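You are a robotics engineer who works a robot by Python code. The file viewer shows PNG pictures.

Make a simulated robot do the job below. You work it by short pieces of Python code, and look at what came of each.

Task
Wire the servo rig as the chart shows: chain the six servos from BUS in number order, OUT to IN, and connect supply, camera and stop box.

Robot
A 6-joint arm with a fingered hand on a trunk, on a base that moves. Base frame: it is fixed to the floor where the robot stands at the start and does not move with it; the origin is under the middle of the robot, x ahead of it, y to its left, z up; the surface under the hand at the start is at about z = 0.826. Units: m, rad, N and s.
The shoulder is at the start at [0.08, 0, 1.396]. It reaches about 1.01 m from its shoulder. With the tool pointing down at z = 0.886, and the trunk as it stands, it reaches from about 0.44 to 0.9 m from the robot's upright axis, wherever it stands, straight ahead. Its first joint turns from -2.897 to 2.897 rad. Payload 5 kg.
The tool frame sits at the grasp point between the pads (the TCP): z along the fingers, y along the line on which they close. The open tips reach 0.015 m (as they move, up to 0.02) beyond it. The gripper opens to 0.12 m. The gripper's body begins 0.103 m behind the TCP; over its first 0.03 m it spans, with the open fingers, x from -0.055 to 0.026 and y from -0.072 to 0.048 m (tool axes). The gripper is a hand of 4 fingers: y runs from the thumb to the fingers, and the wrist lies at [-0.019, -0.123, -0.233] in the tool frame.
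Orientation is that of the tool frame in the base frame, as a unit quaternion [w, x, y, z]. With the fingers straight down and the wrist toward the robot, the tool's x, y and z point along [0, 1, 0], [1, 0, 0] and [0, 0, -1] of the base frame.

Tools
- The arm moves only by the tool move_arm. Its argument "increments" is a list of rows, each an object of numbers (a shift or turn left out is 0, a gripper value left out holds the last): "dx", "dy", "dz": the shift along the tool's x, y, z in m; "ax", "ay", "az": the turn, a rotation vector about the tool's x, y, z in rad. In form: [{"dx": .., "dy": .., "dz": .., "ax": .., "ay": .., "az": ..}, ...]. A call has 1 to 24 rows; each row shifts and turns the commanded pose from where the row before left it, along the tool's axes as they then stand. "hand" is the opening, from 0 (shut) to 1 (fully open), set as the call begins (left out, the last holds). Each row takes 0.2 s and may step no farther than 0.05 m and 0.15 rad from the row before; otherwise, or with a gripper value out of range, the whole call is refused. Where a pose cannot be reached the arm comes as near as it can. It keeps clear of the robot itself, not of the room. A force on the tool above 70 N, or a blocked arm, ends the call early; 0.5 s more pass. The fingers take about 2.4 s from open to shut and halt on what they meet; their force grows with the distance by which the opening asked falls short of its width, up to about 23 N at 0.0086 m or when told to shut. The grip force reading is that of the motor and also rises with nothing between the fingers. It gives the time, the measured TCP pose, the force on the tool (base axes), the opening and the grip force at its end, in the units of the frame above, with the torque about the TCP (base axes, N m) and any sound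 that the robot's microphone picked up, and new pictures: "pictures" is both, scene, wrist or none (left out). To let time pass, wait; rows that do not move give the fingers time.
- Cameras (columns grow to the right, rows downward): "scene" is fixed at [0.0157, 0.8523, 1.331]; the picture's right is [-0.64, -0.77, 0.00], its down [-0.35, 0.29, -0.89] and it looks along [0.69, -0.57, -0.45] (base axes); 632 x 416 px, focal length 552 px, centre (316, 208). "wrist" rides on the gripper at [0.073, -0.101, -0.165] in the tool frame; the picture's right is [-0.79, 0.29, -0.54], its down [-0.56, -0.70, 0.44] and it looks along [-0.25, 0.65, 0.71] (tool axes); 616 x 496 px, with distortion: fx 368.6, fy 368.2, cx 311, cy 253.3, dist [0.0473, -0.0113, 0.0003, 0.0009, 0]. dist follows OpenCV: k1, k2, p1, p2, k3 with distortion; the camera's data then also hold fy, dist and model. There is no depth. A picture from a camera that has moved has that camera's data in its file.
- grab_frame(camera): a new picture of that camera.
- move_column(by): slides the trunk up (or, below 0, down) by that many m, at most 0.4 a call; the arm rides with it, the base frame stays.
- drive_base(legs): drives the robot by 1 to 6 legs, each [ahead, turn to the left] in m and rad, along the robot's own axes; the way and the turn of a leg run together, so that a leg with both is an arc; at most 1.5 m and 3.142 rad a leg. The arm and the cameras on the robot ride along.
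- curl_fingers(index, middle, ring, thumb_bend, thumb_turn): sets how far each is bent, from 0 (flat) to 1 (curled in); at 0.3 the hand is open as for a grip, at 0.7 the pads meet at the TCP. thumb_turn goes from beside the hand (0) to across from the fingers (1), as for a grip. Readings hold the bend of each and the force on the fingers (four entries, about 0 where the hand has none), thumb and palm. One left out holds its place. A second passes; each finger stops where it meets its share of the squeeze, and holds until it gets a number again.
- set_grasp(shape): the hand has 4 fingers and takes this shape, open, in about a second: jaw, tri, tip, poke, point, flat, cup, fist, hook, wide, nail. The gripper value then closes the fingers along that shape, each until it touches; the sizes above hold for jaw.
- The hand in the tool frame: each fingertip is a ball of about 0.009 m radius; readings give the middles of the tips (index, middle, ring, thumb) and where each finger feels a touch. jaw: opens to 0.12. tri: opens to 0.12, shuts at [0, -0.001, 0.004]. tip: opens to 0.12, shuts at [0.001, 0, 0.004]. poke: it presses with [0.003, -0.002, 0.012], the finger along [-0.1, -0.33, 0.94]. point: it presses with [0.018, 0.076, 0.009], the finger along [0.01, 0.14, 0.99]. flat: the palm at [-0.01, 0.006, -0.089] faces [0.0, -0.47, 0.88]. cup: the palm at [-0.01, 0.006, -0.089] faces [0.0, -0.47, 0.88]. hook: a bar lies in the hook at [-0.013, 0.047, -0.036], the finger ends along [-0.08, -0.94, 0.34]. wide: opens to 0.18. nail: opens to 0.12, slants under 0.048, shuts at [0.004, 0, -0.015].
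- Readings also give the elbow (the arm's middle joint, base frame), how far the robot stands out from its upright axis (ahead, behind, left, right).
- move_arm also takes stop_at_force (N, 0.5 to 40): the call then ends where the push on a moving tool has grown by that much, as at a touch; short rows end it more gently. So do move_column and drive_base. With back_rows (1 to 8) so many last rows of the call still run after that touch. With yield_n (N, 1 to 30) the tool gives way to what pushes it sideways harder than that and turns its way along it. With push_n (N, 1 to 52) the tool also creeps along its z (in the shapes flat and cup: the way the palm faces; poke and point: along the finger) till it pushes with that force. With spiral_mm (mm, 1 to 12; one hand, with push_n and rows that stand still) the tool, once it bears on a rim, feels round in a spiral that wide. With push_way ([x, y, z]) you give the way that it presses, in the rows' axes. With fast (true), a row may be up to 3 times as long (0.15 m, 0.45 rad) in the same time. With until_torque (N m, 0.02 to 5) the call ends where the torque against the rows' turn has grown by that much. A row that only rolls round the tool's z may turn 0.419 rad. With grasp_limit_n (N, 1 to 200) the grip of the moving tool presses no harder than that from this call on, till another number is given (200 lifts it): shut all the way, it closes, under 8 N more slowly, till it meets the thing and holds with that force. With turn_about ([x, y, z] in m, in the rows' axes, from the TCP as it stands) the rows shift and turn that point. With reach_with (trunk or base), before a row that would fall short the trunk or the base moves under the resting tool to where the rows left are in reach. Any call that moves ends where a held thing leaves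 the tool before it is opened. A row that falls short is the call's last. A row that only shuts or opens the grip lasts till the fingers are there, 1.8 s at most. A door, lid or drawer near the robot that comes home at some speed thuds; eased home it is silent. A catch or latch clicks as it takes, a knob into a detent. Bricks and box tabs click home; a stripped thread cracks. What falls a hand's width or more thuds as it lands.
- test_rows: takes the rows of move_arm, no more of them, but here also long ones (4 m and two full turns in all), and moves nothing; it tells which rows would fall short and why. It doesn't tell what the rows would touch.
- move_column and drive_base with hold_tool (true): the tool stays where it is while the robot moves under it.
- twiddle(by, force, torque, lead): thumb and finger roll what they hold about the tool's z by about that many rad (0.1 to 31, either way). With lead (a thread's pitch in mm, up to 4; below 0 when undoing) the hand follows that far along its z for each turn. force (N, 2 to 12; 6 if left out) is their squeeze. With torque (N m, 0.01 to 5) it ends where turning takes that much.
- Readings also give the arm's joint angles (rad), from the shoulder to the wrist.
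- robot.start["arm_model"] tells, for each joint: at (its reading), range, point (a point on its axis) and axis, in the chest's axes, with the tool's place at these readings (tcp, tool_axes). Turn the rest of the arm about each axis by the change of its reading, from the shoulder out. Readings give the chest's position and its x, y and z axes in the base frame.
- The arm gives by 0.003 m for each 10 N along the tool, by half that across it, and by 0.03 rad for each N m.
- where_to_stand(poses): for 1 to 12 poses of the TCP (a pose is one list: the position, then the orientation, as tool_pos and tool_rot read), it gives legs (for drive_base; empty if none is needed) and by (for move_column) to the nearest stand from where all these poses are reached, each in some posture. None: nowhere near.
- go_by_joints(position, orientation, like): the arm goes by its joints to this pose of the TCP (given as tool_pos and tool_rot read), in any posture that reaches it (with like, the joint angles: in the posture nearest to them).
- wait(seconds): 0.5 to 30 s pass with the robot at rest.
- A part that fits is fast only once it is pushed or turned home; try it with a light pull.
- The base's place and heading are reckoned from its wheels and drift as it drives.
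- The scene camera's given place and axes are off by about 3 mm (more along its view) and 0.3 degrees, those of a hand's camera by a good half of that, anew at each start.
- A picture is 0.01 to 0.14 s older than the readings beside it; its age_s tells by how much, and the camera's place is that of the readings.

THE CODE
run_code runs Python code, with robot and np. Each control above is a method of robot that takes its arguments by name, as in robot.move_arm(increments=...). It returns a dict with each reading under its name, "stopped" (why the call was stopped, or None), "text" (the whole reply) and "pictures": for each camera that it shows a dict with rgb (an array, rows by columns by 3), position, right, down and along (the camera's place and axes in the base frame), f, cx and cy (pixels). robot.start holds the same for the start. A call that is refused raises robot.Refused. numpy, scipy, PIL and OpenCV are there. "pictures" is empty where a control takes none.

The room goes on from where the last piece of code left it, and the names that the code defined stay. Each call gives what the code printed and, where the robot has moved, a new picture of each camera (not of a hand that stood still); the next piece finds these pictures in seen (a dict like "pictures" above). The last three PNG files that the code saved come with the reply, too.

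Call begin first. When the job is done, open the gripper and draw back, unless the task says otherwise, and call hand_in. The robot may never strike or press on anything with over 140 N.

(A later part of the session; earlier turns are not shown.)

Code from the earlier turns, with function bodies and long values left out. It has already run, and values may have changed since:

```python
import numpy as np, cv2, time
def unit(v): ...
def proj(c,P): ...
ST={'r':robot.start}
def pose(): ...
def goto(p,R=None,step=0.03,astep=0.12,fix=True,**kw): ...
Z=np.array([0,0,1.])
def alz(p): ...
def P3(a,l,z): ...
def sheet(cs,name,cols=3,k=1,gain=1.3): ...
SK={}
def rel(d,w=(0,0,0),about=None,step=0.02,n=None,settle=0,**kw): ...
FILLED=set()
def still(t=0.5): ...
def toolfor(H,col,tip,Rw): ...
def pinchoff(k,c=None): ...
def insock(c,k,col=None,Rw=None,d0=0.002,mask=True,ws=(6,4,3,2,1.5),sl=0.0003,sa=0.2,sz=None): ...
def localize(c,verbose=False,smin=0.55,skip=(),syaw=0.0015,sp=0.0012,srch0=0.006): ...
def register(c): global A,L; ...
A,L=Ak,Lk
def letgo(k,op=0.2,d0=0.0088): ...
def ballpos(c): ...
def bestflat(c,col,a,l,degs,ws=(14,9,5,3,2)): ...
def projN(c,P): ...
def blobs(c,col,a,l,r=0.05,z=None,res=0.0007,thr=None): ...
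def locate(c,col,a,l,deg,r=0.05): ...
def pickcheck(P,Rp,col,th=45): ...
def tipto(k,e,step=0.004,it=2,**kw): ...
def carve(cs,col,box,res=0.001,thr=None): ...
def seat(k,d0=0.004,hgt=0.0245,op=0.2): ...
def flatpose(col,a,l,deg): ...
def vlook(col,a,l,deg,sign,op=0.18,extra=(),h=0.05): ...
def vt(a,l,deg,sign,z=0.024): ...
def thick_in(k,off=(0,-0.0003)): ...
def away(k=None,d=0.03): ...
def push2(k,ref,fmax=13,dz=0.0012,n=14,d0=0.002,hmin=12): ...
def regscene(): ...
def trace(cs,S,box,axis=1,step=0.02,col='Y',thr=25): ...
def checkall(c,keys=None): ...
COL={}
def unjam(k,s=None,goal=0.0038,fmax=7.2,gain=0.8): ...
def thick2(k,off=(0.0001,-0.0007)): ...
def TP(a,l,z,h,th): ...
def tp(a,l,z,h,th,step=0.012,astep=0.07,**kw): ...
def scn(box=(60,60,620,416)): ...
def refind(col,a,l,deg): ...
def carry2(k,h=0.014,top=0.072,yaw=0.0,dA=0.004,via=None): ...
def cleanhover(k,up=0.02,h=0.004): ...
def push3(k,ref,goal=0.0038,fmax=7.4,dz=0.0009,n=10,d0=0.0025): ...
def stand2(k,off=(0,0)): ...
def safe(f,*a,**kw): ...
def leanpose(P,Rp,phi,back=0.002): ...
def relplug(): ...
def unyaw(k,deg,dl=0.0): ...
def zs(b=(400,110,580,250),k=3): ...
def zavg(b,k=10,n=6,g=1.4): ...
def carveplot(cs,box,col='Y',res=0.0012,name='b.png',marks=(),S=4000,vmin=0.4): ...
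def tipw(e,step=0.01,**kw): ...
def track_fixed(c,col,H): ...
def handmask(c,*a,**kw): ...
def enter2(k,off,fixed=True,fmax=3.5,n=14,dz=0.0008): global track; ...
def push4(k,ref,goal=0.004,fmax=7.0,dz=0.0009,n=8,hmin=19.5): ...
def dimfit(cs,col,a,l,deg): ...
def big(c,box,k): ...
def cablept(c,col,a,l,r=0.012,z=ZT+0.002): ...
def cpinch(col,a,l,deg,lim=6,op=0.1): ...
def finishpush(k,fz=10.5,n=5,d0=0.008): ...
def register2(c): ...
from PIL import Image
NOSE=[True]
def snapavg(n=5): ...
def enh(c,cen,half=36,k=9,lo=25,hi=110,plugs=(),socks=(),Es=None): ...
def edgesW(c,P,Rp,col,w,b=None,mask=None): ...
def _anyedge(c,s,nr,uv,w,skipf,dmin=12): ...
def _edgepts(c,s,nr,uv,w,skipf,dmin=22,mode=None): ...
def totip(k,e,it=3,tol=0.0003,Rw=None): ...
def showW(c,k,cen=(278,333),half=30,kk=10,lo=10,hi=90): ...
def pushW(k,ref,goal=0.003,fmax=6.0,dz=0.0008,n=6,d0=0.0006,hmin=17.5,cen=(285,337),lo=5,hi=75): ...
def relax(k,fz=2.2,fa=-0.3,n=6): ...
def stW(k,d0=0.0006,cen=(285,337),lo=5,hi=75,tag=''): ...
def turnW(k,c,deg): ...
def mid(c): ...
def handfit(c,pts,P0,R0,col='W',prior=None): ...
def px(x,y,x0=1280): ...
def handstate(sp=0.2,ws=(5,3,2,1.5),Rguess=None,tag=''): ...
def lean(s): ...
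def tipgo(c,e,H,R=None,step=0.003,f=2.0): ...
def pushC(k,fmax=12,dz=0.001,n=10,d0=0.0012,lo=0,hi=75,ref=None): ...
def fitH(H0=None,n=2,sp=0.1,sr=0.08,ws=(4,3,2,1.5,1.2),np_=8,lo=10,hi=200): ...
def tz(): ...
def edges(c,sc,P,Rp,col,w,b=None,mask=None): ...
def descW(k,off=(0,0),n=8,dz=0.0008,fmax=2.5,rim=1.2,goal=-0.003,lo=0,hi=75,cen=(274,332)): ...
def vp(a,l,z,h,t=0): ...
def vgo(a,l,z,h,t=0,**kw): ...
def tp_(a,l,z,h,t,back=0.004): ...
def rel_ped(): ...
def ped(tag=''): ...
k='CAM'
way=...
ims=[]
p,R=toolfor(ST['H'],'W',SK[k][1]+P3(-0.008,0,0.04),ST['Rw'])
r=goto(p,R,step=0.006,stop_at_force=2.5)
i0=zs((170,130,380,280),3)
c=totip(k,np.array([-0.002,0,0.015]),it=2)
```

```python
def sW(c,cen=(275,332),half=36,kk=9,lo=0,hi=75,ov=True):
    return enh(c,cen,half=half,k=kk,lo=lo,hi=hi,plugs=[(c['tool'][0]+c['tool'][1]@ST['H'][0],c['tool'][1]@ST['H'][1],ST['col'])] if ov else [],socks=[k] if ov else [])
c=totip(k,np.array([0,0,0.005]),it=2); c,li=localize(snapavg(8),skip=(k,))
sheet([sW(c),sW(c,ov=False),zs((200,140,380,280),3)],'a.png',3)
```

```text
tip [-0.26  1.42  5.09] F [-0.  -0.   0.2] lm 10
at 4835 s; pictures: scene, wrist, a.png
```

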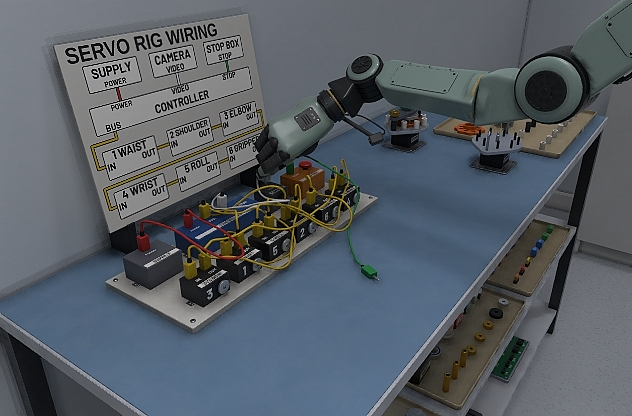

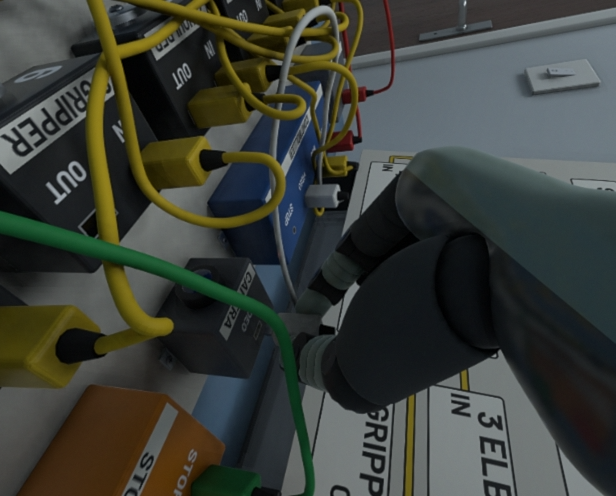

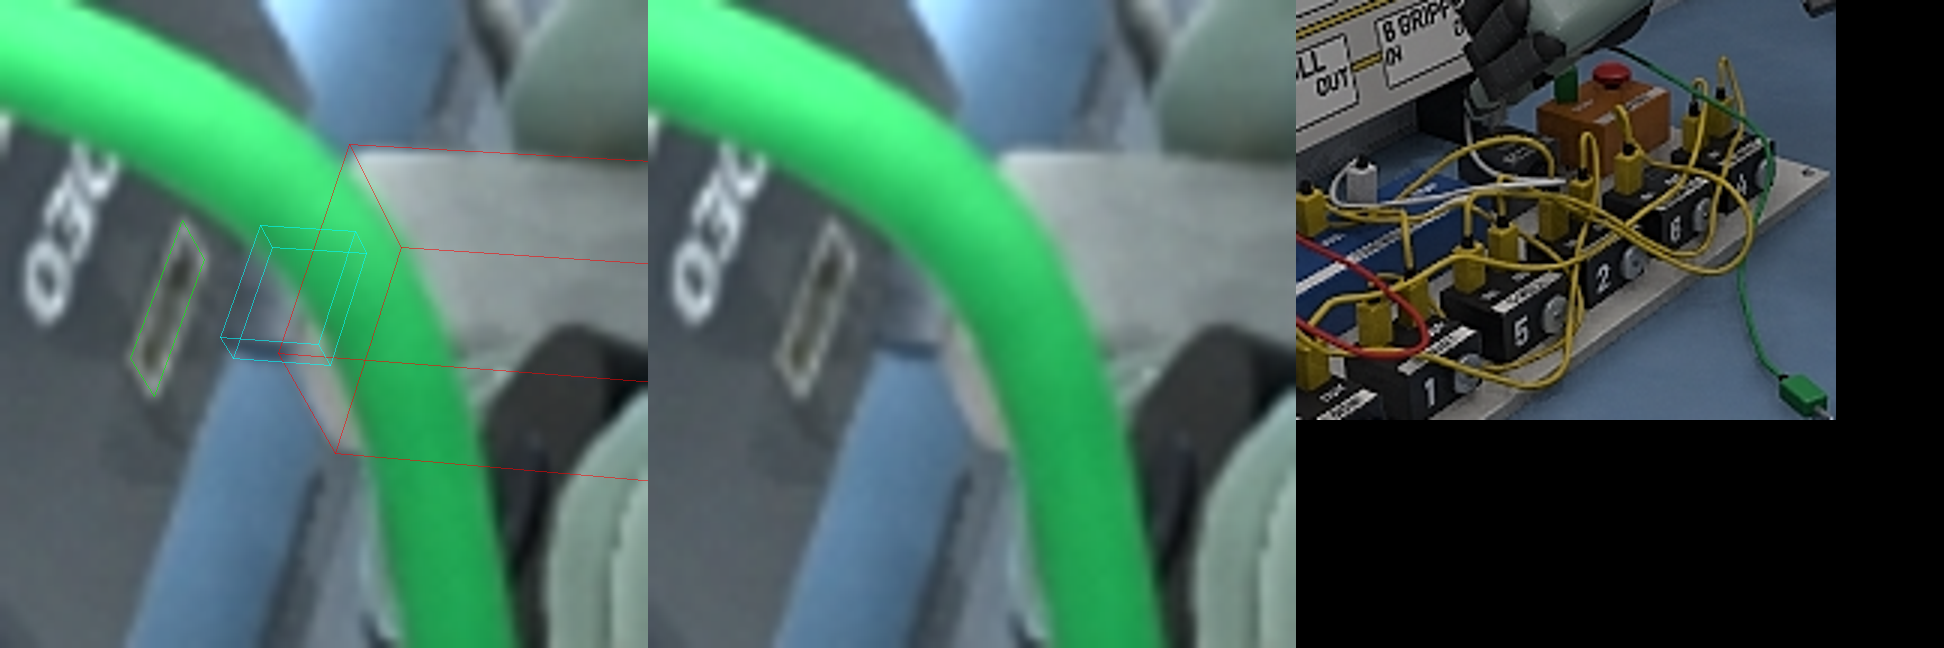

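```python
c=totip(k,np.array([0,0,0.002]),it=3); c,li=localize(snapavg(8),skip=(k,))
sheet([sW(c,half=30,kk=10),sW(c,half=30,kk=10,ov=False)],'a.png',3)
```

```text
tip [ 0.47 -0.11  1.82] F [ 0.1 -0.5 -0.5] lm 10
at 4838 s; pictures: scene, wrist, a.png
```

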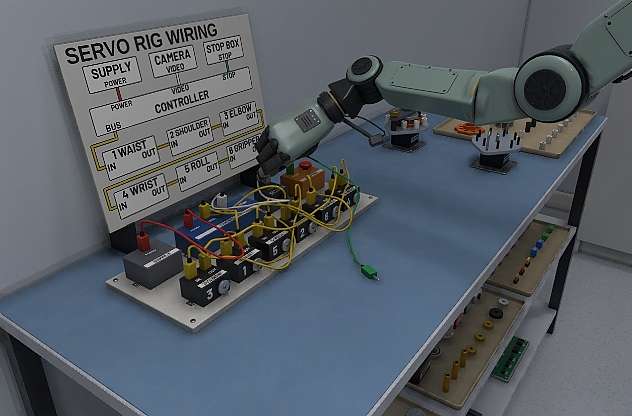

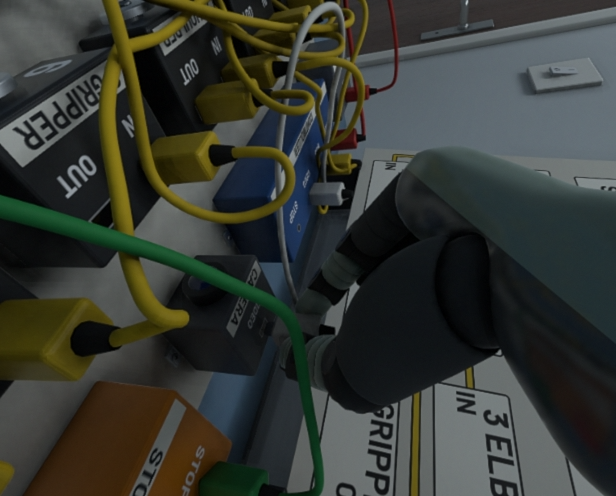

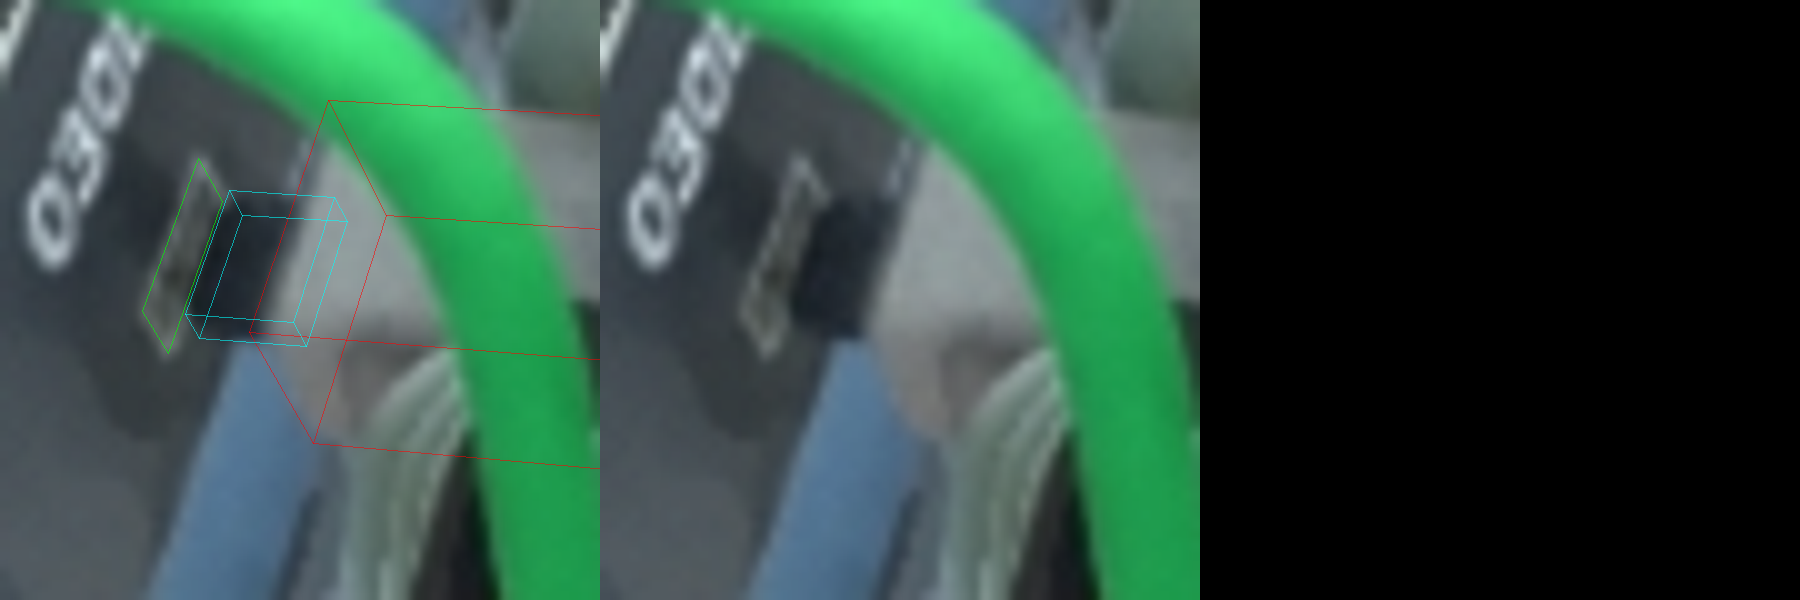

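```python
ST['heard']=[]
c,e,F,ims=descW(k,off=(0,0),n=7,dz=0.0007,fmax=2.5,rim=1.2,goal=-0.003,hi=65,cen=(272,330))
sheet(ims[-8:],'a.png',4)
```

```text
tip [ 0.46 -0.12  1.83] F [ 0.2  0.4 -0. ] ff 10.9 10.8 lm 10 []
  tip [ 0.45 -0.16  1.84] F [ 0.1  0.2 -0.1] ff 10.9 10.8 lm 11 []
  tip [-0.29 -0.76  1.73] F [ 0.3  0.1 -0.1] ff 10.9 10.8 lm 11 []
  tip [-0.8   0.12  0.54] F [ 0.  -0.3 -0.5] ff 10.9 10.9 lm 10 []
  tip [-0.17 -0.67 -0.01] F [0.2 0.2 0. ] ff 11.0 10.9 lm 12 []
  tip [ 0.46  0.1  -1.09] F [0.7 0.5 0.8] ff 11.4 10.9 lm 11 []
  tip [ 0.43  0.08 -1.09] F [1.  0.5 0.3] ff 11.6 10.8 lm 11 []
  tip [ 0.35 -0.26 -1.52] F [0.5 1.5 2.5] ff 12.0 10.7 lm 11 []
at 4847 s; pictures: scene, wrist, a.png
```

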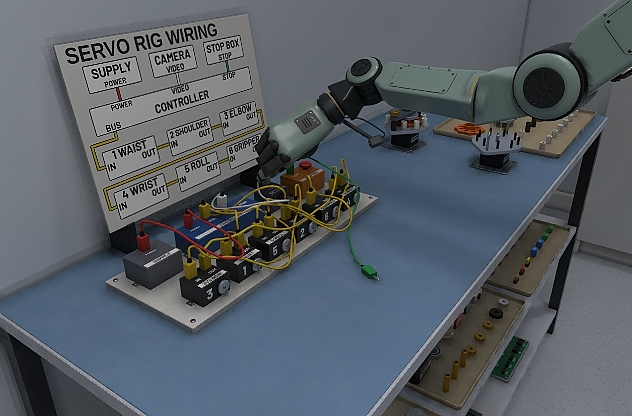

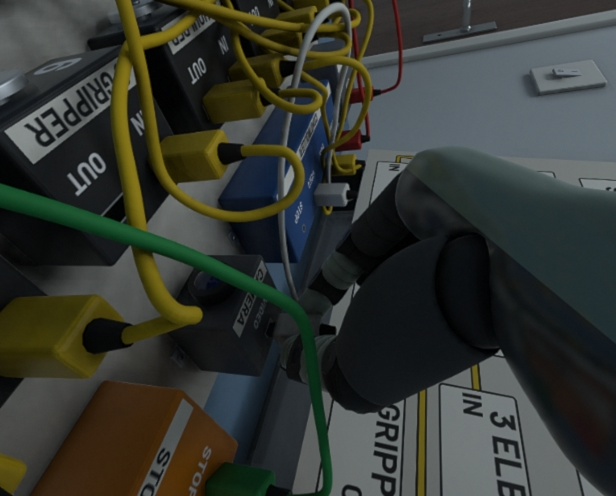

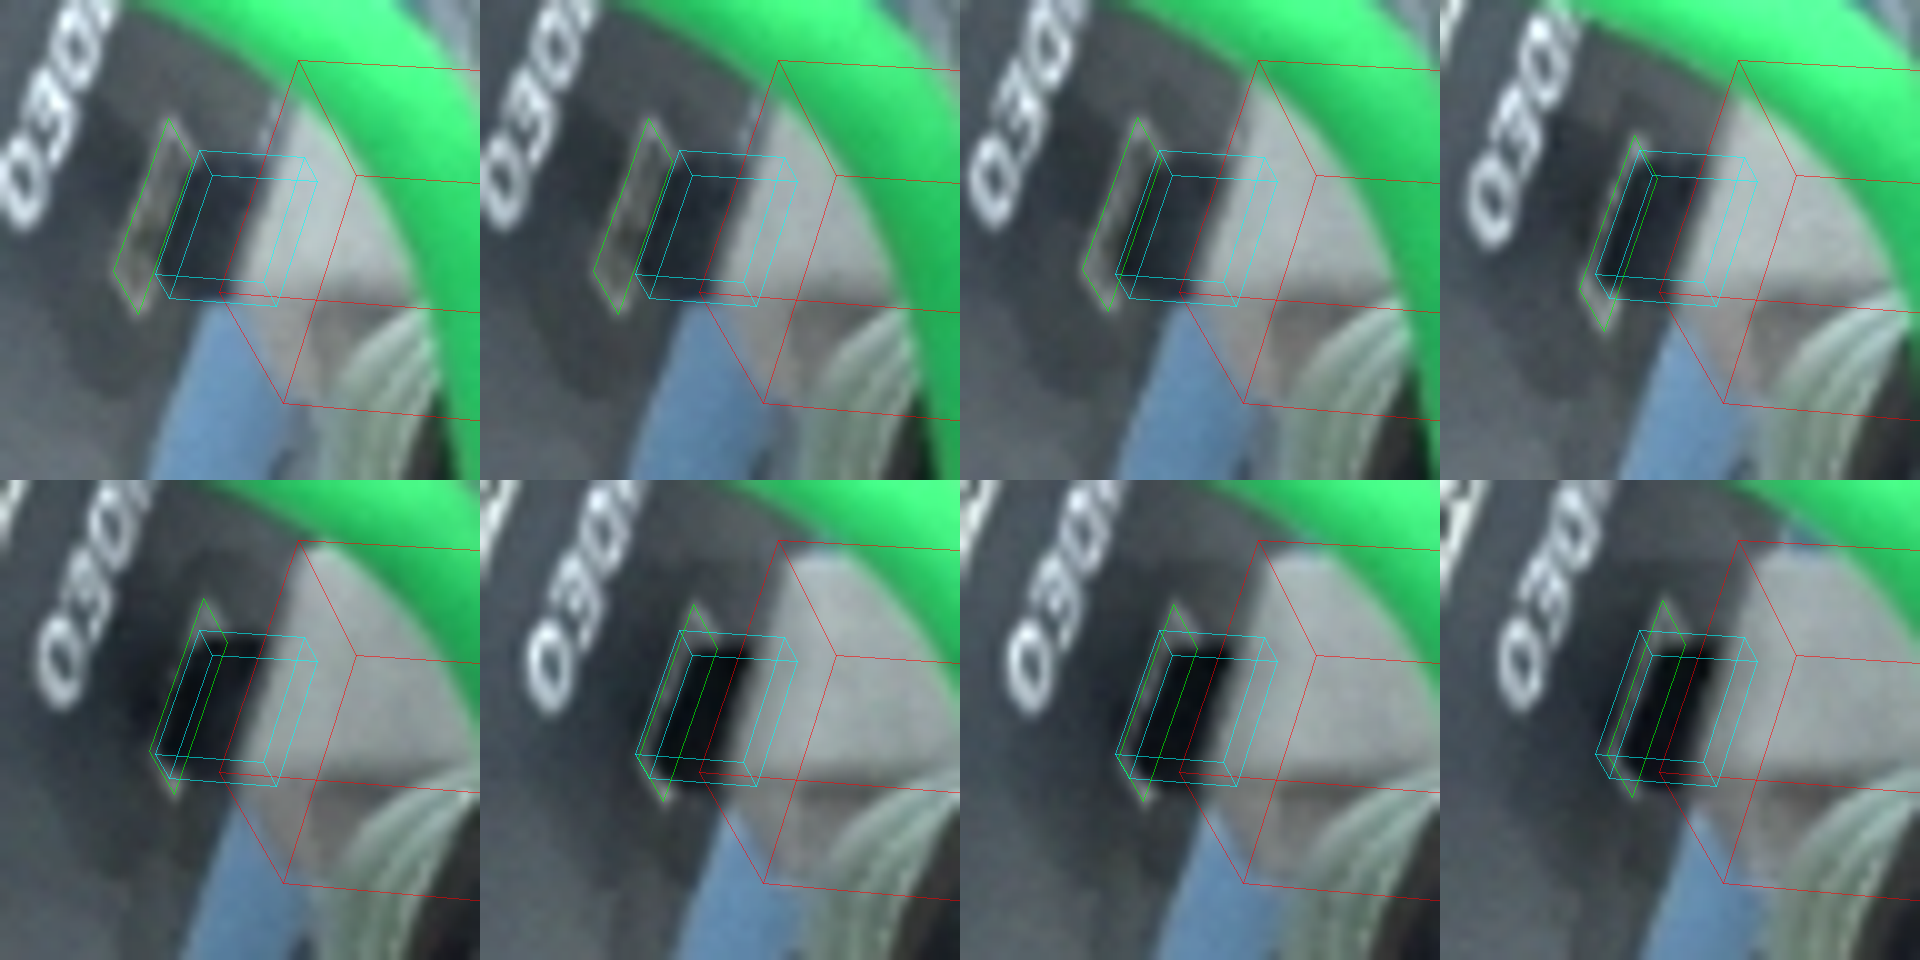

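```python
c,li=localize(snapavg(10),skip=(k,)); i0=enh(c,(272,330),half=20,k=14,lo=0,hi=50)
rel(0.0025*Z,n=2,settle=1)
c=totip(k,np.array([-0.0002,0.0008,0.0008]),it=4,tol=0.00025); c,li=localize(snapavg(10),skip=(k,))
sheet([i0,enh(c,(272,330),half=20,k=14,lo=0,hi=50),sW(c,cen=(272,330),half=20,kk=14,hi=50)],'a.png',3)
```

```text
tip [-0.08  0.79  0.56] F [ 0.1  0.  -0. ] lm 11
at 4850 s; pictures: scene, wrist, a.png
```

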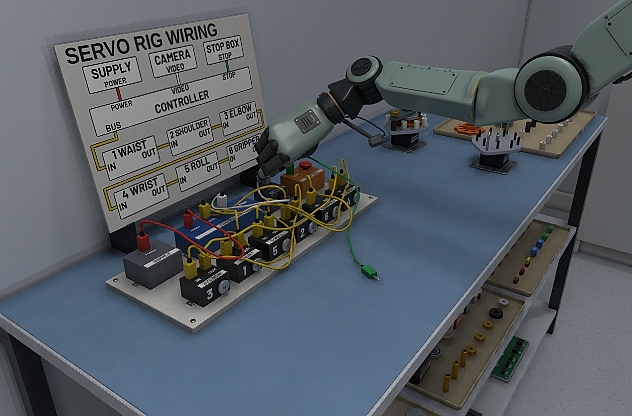

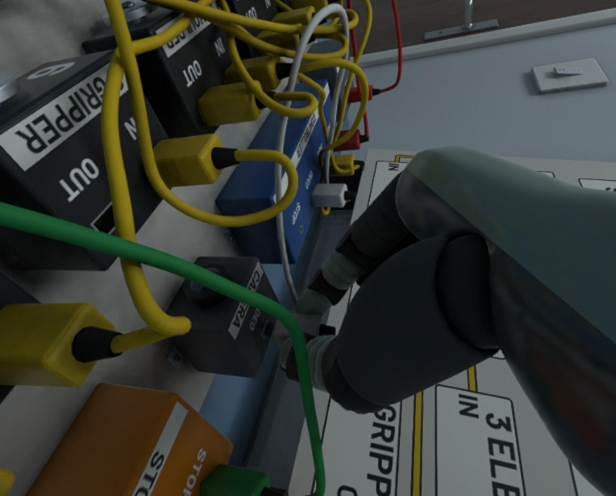

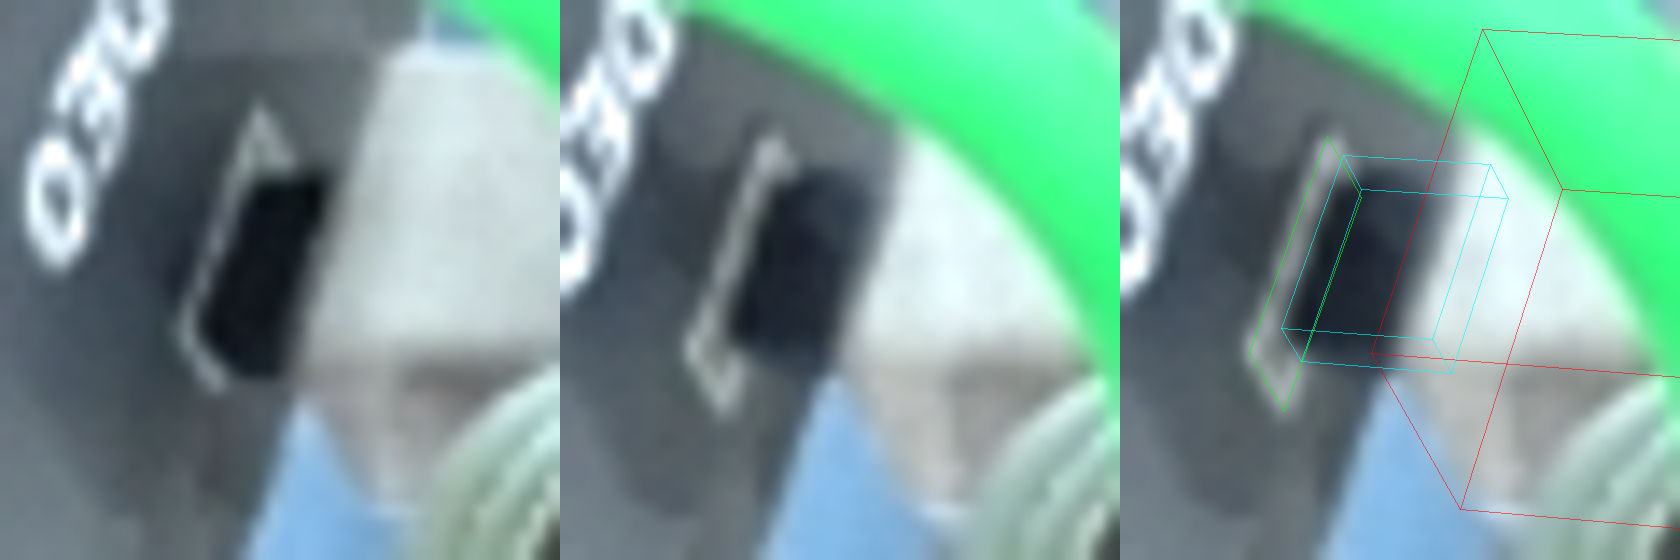

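```python
c,e,F,ims=descW(k,off=(-0.0001,0.0007),n=7,dz=0.0007,fmax=3.0,rim=1.2,goal=-0.003,hi=55,cen=(272,330))
c,li=localize(snapavg(10),skip=(k,))
sheet(ims[-7:]+[enh(c,(272,330),half=20,k=12,lo=0,hi=50)],'a.png',4)
```

```text
tip [-0.11  0.71  0.48] F [0.  0.3 0.1] ff 11.1 11.1 lm 11 []
  tip [-0.01  0.69 -0.62] F [ 0.1 -0.1  0.1] ff 11.1 11.0 lm 10 []
  tip [-0.54  1.41 -0.76] F [ 0.3  0.  -0.1] ff 11.1 11.2 lm 9 []
  tip [ 0.19  0.88 -0.77] F [0.6 0.8 0.9] ff 11.6 10.6 lm 9 []
  tip [ 0.18  0.98 -1.3 ] F [0.8 0.7 1.3] ff 11.5 10.9 lm 10 []
  tip [-0.47  0.87 -1.71] F [0.4 0.3 2.5] ff 11.3 11.0 lm 10 []
  tip [-0.51  0.9  -1.74] F [0.7 0.5 2.4] ff 11.4 11.1 lm 10 []
  tip [-0.12  0.54 -2.37] F [0.1 1.2 3.5] ff 12.0 10.9 lm 10 []
at 4860 s; pictures: scene, wrist, a.png
```

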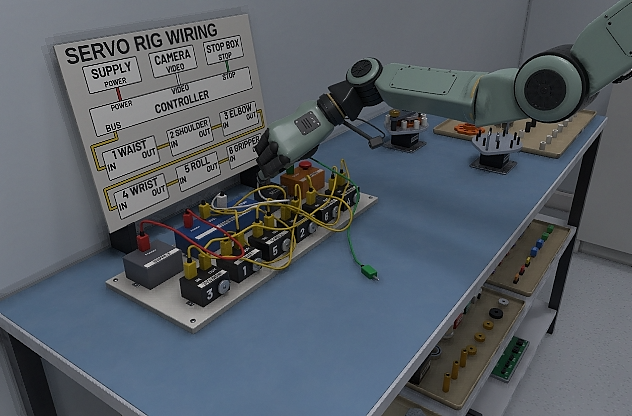

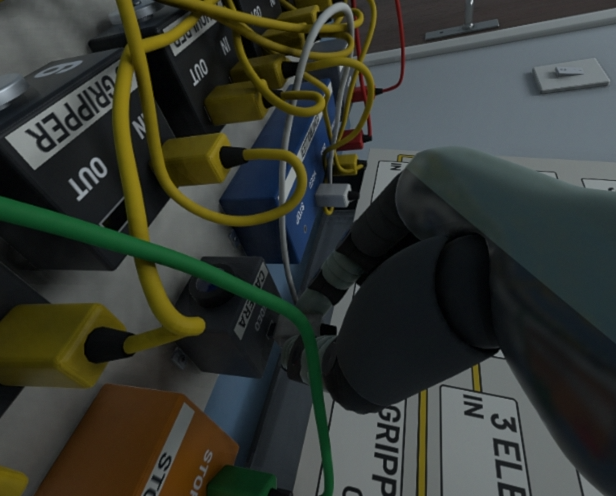

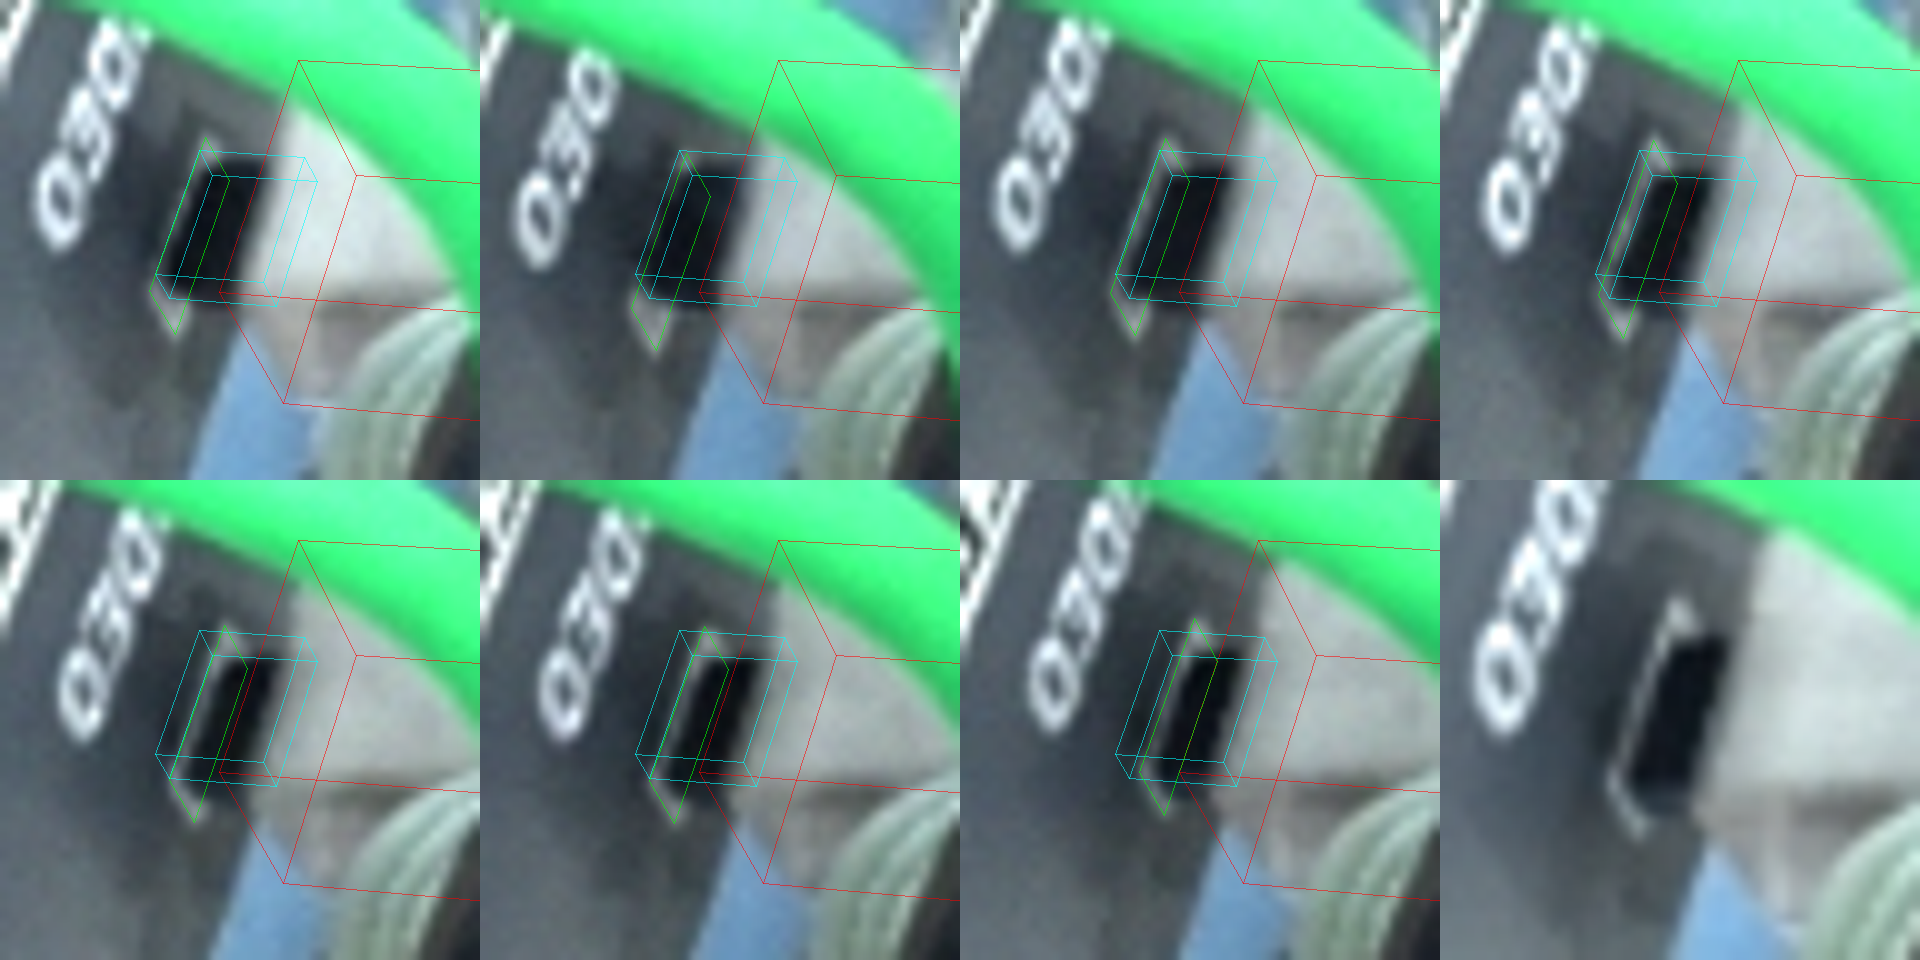

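```python
NOSE[0]=False
s=stW(k,d0=0.0008,cen=(290,333)); pinch(8); e,c=pinchoff(k,s['c']); print(e.round(1))
tch=np.mean(ST['tch'],axis=0); print(alz(c['tool'][1]@unit(tch[0]-tch[1])))
sheet([s['im'],enh(s['c'],(290,333),half=30,k=8,lo=5,hi=75)],'a.png',2)
```

```text
pinch [-1.7  0.5 21.7] F [0.4 1.2 3.9] ff 11.8 10.9 depth 1.1 lean -1 2 yaw 0 n 36 lm 10
[-1.7  0.5 21.7]
[ 0.0231  0.9991 -0.036 ]
at 4864 s; pictures: scene, wrist, a.png
```

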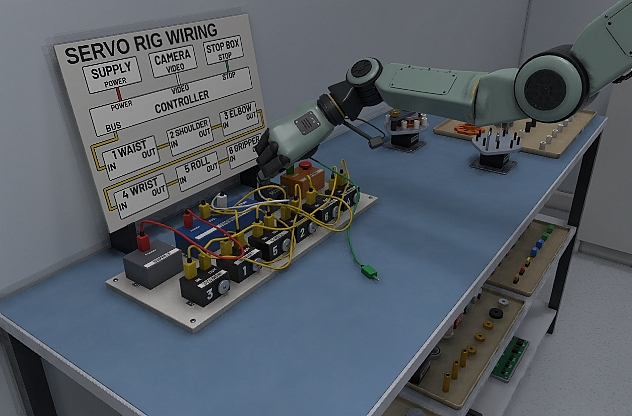

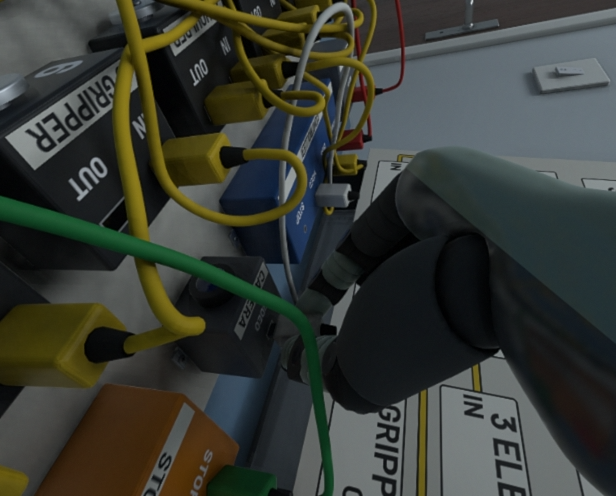

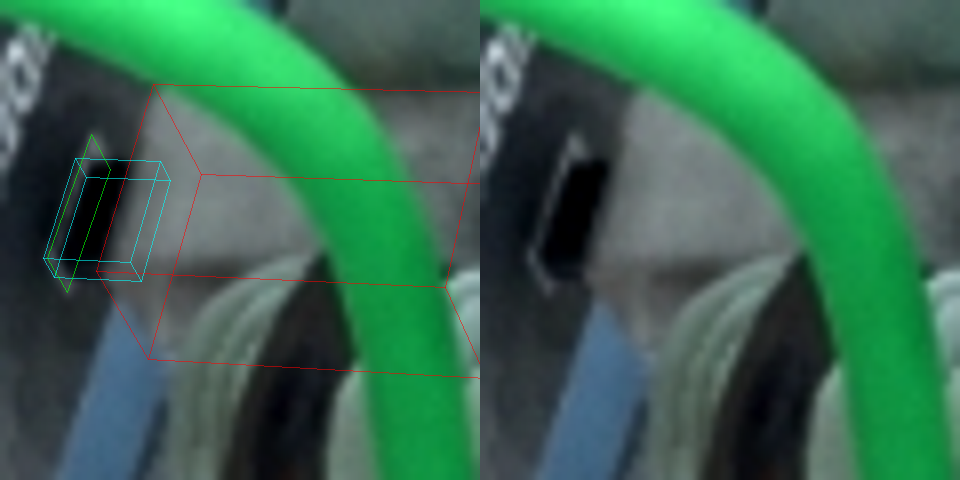

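```python
ref=np.array([-1.3,0.3])
snap,d0,ims=pushC(k,fmax=9,n=7,d0=0.0011,ref=ref,hi=75)
print(snap,d0); sheet(ims[-8:],'a.png',4)
```

```text
pinch [-1.3  1.2 21.1] F [-0.6  0.6  4.6] ff 11.8 11.4 depth 1.3 lean -1 2 yaw 1 n 33 []
  pinch [-1.8  1.2 21.2] F [0.  0.8 5.4] ff 12.0 11.3 depth 1.7 lean -2 3 yaw 0 n 34 []
  pinch [-1.2  1.2 20.8] F [0.1 1.3 6. ] ff 12.3 11.2 depth 1.4 lean -2 3 yaw 1 n 36 []
  pinch [-1.1  1.8 20.5] F [-0.2  2.3  7.1] ff 12.5 10.8 depth 2.1 lean -2 3 yaw -0 n 33 []
  pinch [-1.2  1.6 20.1] F [-0.3  2.9  7. ] ff 12.8 10.3 depth 2.1 lean -1 2 yaw 1 n 35 []
  pinch [-1.   0.7 19.6] F [-0.4  3.8  8.2] ff 13.0 9.8 depth 2.6 lean -1 1 yaw -1 n 33 []
  pinch [-1.2  1.2 19.1] F [0.1 4.  8.8] ff 13.1 9.8 depth 2.7 lean -1 1 yaw -0 n 34 []
False 0.002715755454106722
at 4882 s; pictures: scene, wrist, a.png
```

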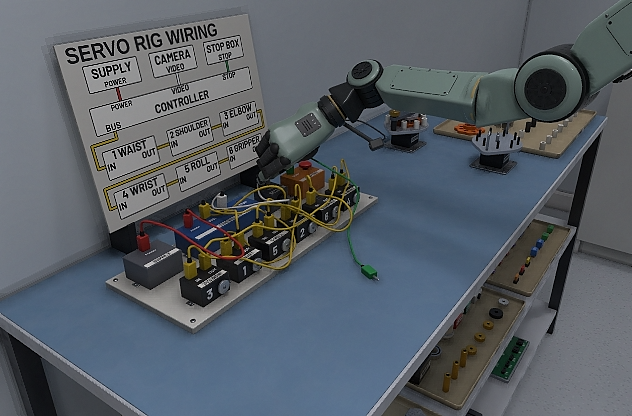

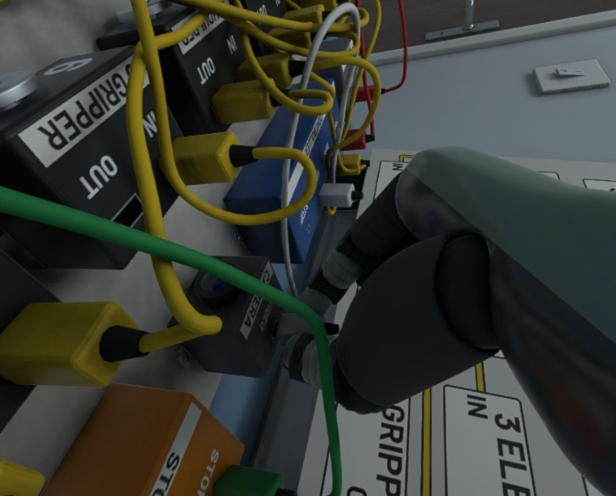

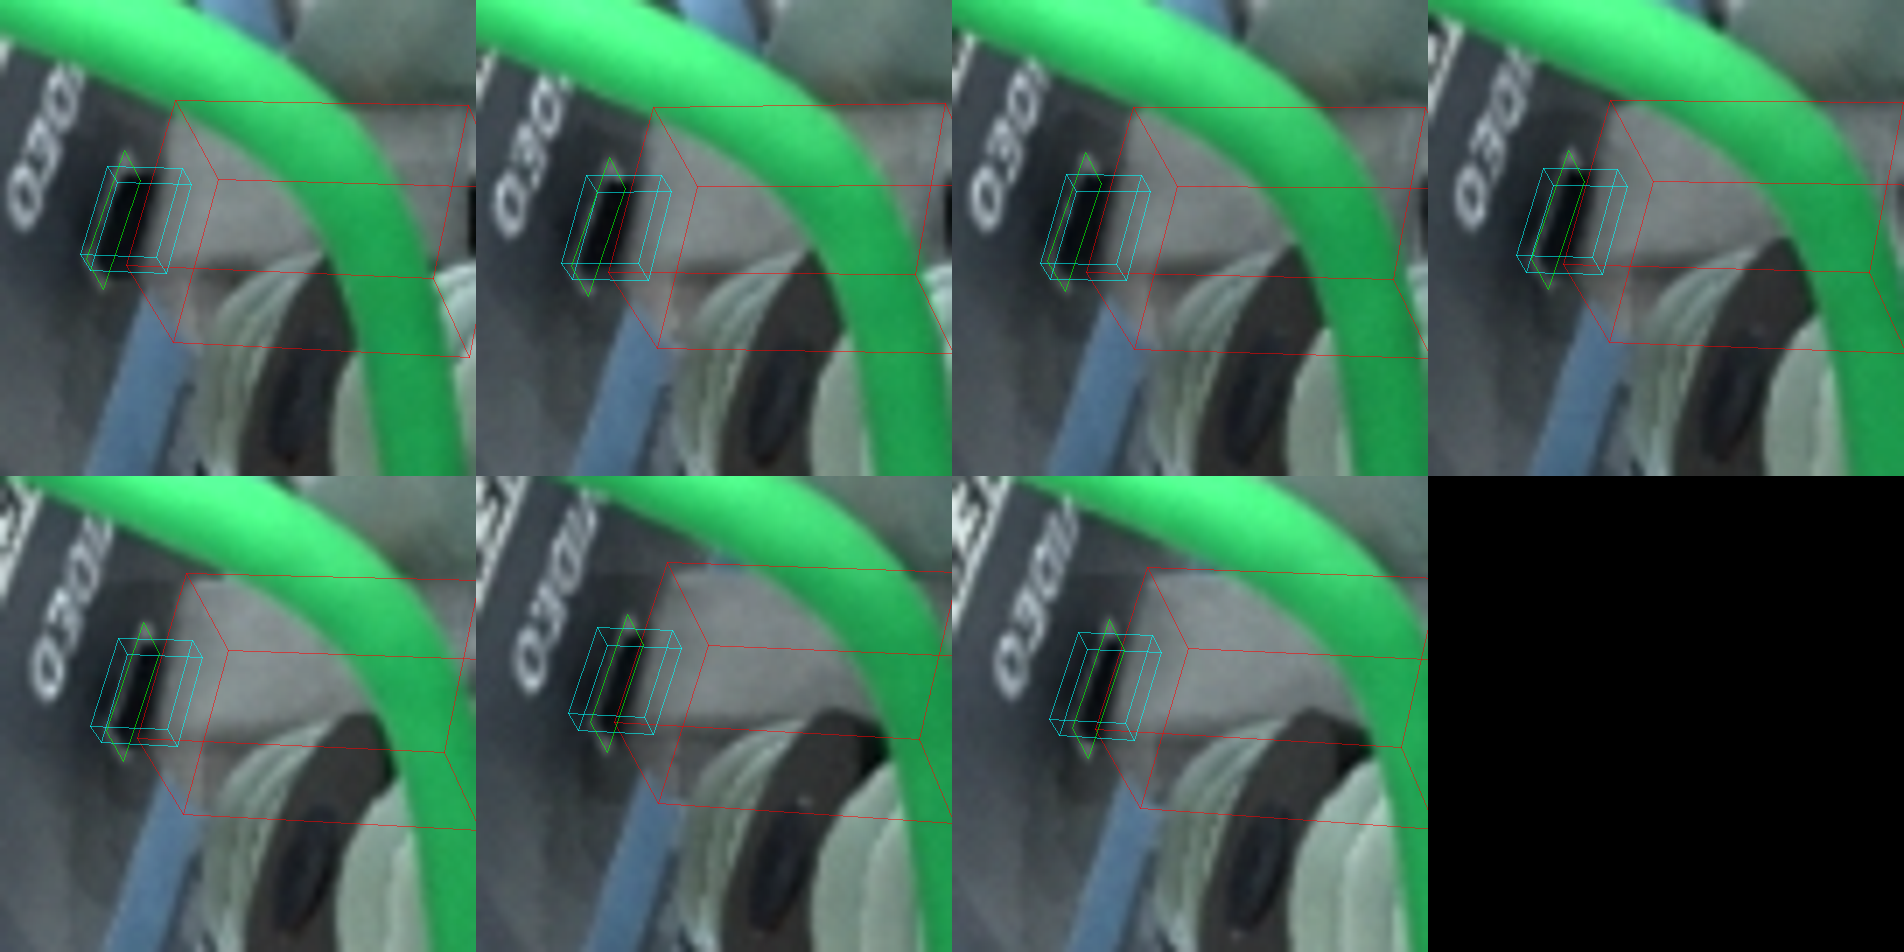

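```python
rel(P3(0,0.0008,0),n=2,settle=1); print(alz(still()).round(1))
snap,d0,ims=pushC(k,fmax=12.5,n=7,d0=d0,ref=None,hi=75)
print(snap,d0); sheet(ims[-8:],'a.png',4)
```

```text
[-0.3  3.1  9.2]
  pinch [-2.   1.5 18.3] F [-0.3  2.7 10. ] ff 12.7 10.6 depth 2.9 lean -2 2 yaw 0 n 34 []
  >> heard: snap
  pinch [-1.5  1.8 16. ] F [0.7 2.3 8.4] ff 12.2 11.0 depth 5.8 lean -0 1 yaw 1 n 32 ['heard: snap']
True 0.005752682946418017
at 4888 s; pictures: scene, wrist, a.png
```

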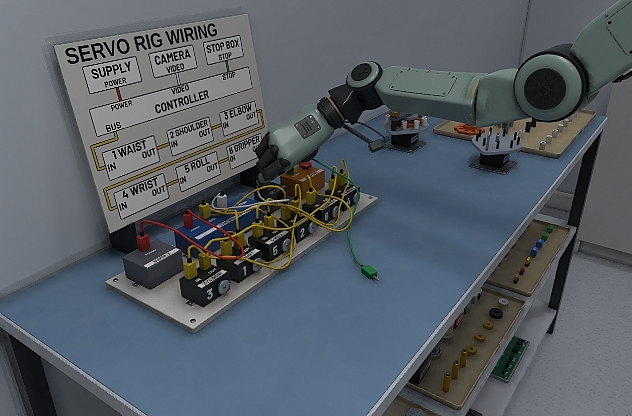

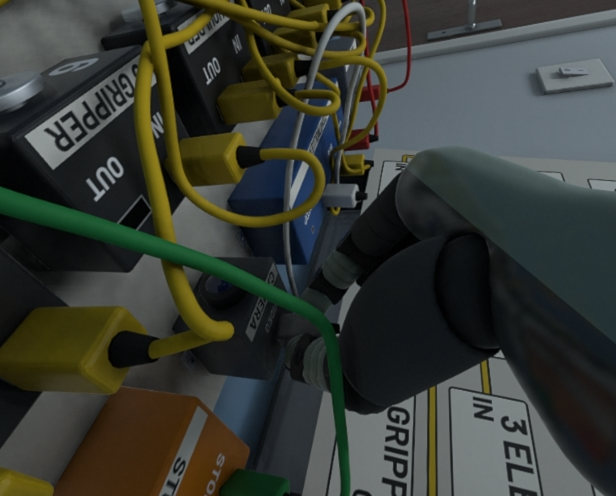

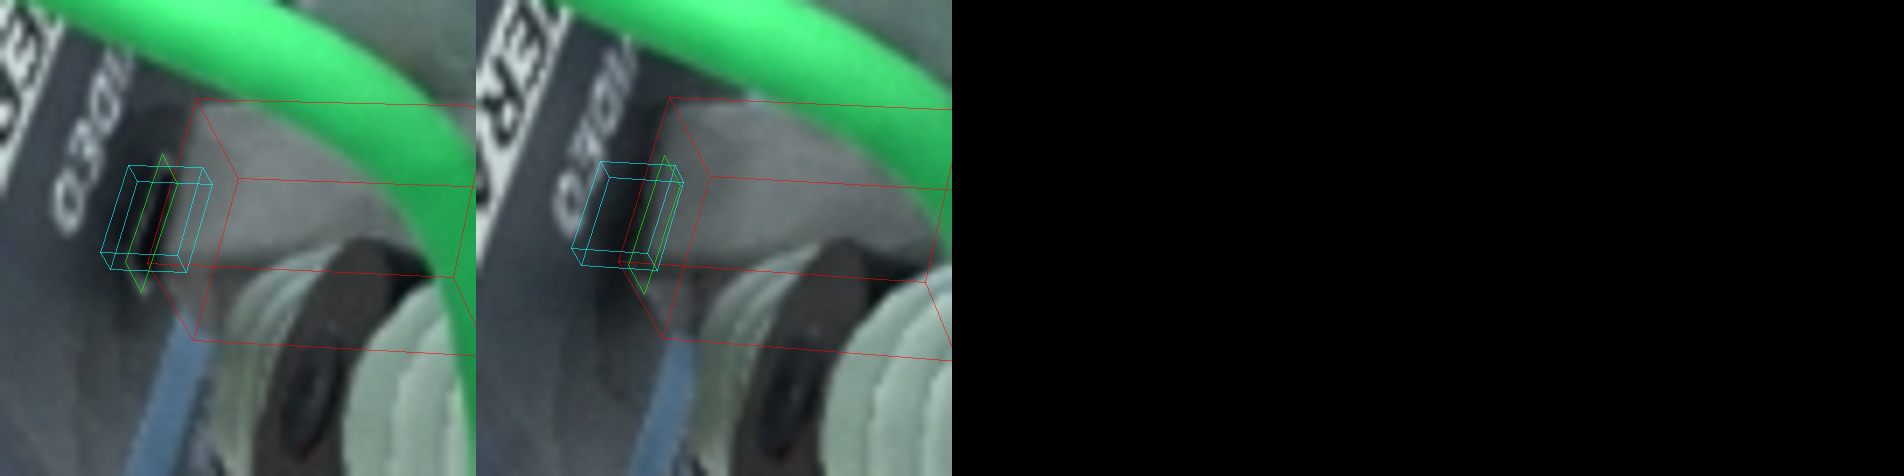

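```python
snap,d0,ims=pushC(k,fmax=10.5,n=3,d0=d0,ref=None,hi=75)
im,info=letgo(k,op=0.2,d0=0.006); still(0.5); print(ST['r'].get('touch'),ST['r']['finger forces'],ST['heard'])
c,li=localize(snapavg(6),skip=(k,)); P,Rp,info=insock(c,k,d0=0.006,sa=0.04,sz=0.05,ws=(3,2,1.5)); print(info['txt'])
sheet(ims+[enh(c,(292,333),half=34,k=7,lo=0,hi=75,plugs=[(P,Rp,'W')],socks=[k])],'a.png',4)
```

```text
pinch [-1.1  2.5 15.6] F [0.6 1.  9. ] ff 12.0 11.5 depth 5.7 lean -1 2 yaw -0 n 36 []
  pinch [-1.   2.2 15.9] F [ 0.2  0.1 10.5] ff 11.1 12.3 depth 5.6 lean -0 1 yaw -0 n 34 []
released: depth 4.8 off [-0.1  0.1] top leans (A,L) -9.9 1.2 yaw -4.3 sd [1.4 1.9 2.8] n=48 med 0.35 F [-0.8 -0.7  1.3]
None [0.0, 0.0, 0.1, 0.0, 0.0, 0.1] []
depth 5.1 off [-0.2  0.2] top leans (A,L) -2.6 1.7 yaw 0.5 sd [1.2 1.6 2.2] n=45 med 0.51
at 4901 s; pictures: scene, wrist, a.png
```

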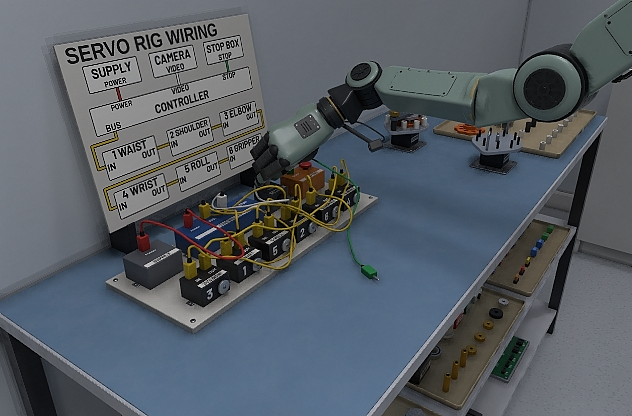

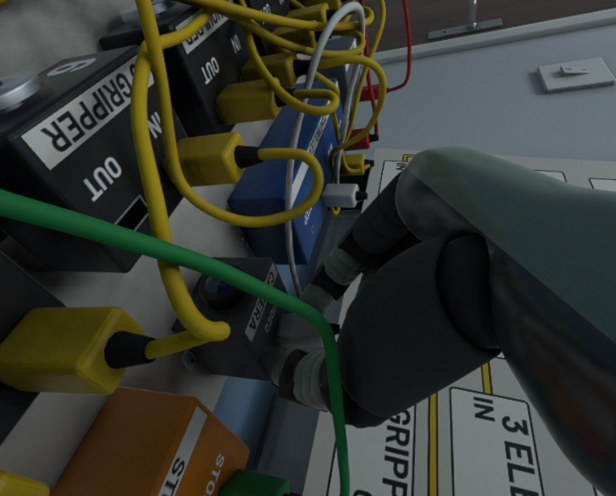

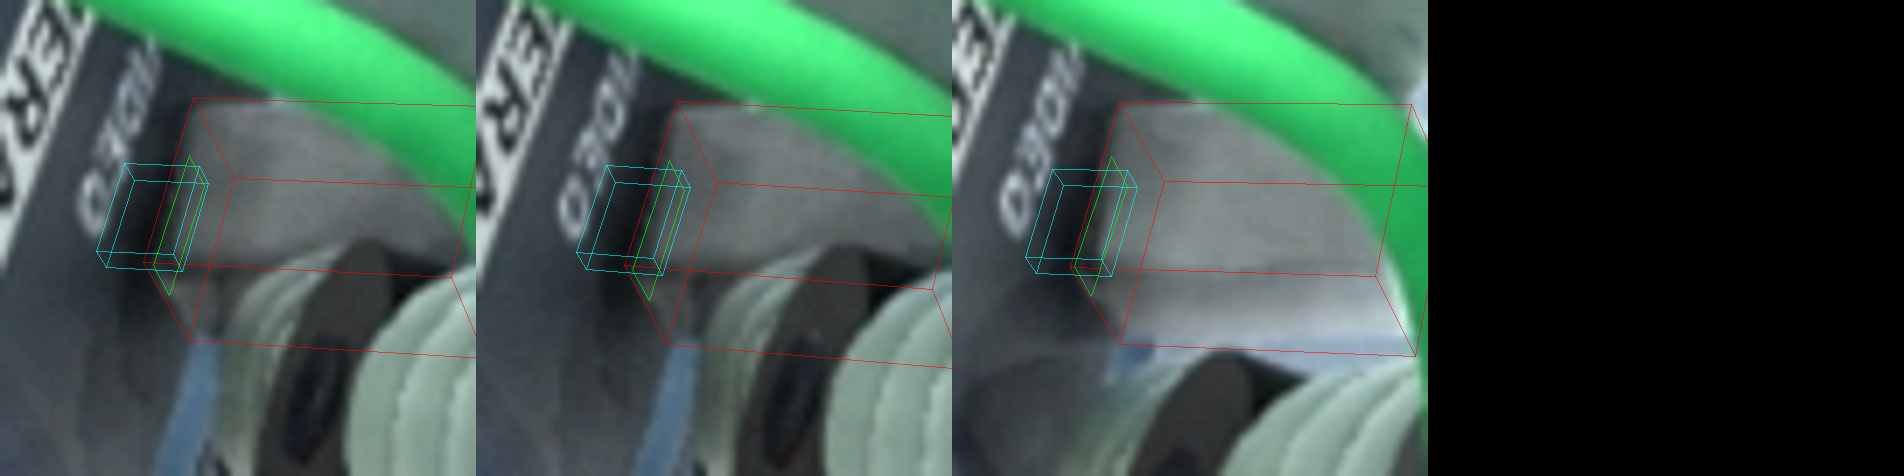

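```python
R=pose()[1]
r=rel(-R[:,2]*0.015-0.004*A,step=0.004,stop_at_force=3); print(r['stopped'],r.get('touch'))
if not r['stopped']:
    r=rel(-R[:,2]*0.025+0.008*Z,step=0.006,stop_at_force=3); print(r['stopped'],r.get('touch'))
FILLED.add('CAM'); COL['CAM']='W'; ST['centred']=False; ST['tether']=False
still(); c,li=localize(snapavg(6),skip=(k,)); P,Rp,info=insock(c,k,d0=0.006,sa=0.04,sz=0.05,ws=(3,2,1.5)); print(info['txt'])
cen=proj(c,SK[k][1]+0.012*Z)
sheet([enh(c,cen,half=34,k=8,lo=0,hi=110,plugs=[(P,Rp,'W')],socks=[k]),enh(c,cen,half=34,k=8,lo=0,hi=110),zs((200,140,380,280),4)],'a.png',3)
```

```text
None None
None None
depth 4.5 off [-0.2  0.1] top leans (A,L) -3.4 2.9 yaw -0.7 sd [0.9 1.5 2. ] n=52 med 0.19
at 4904 s; pictures: scene, wrist
```

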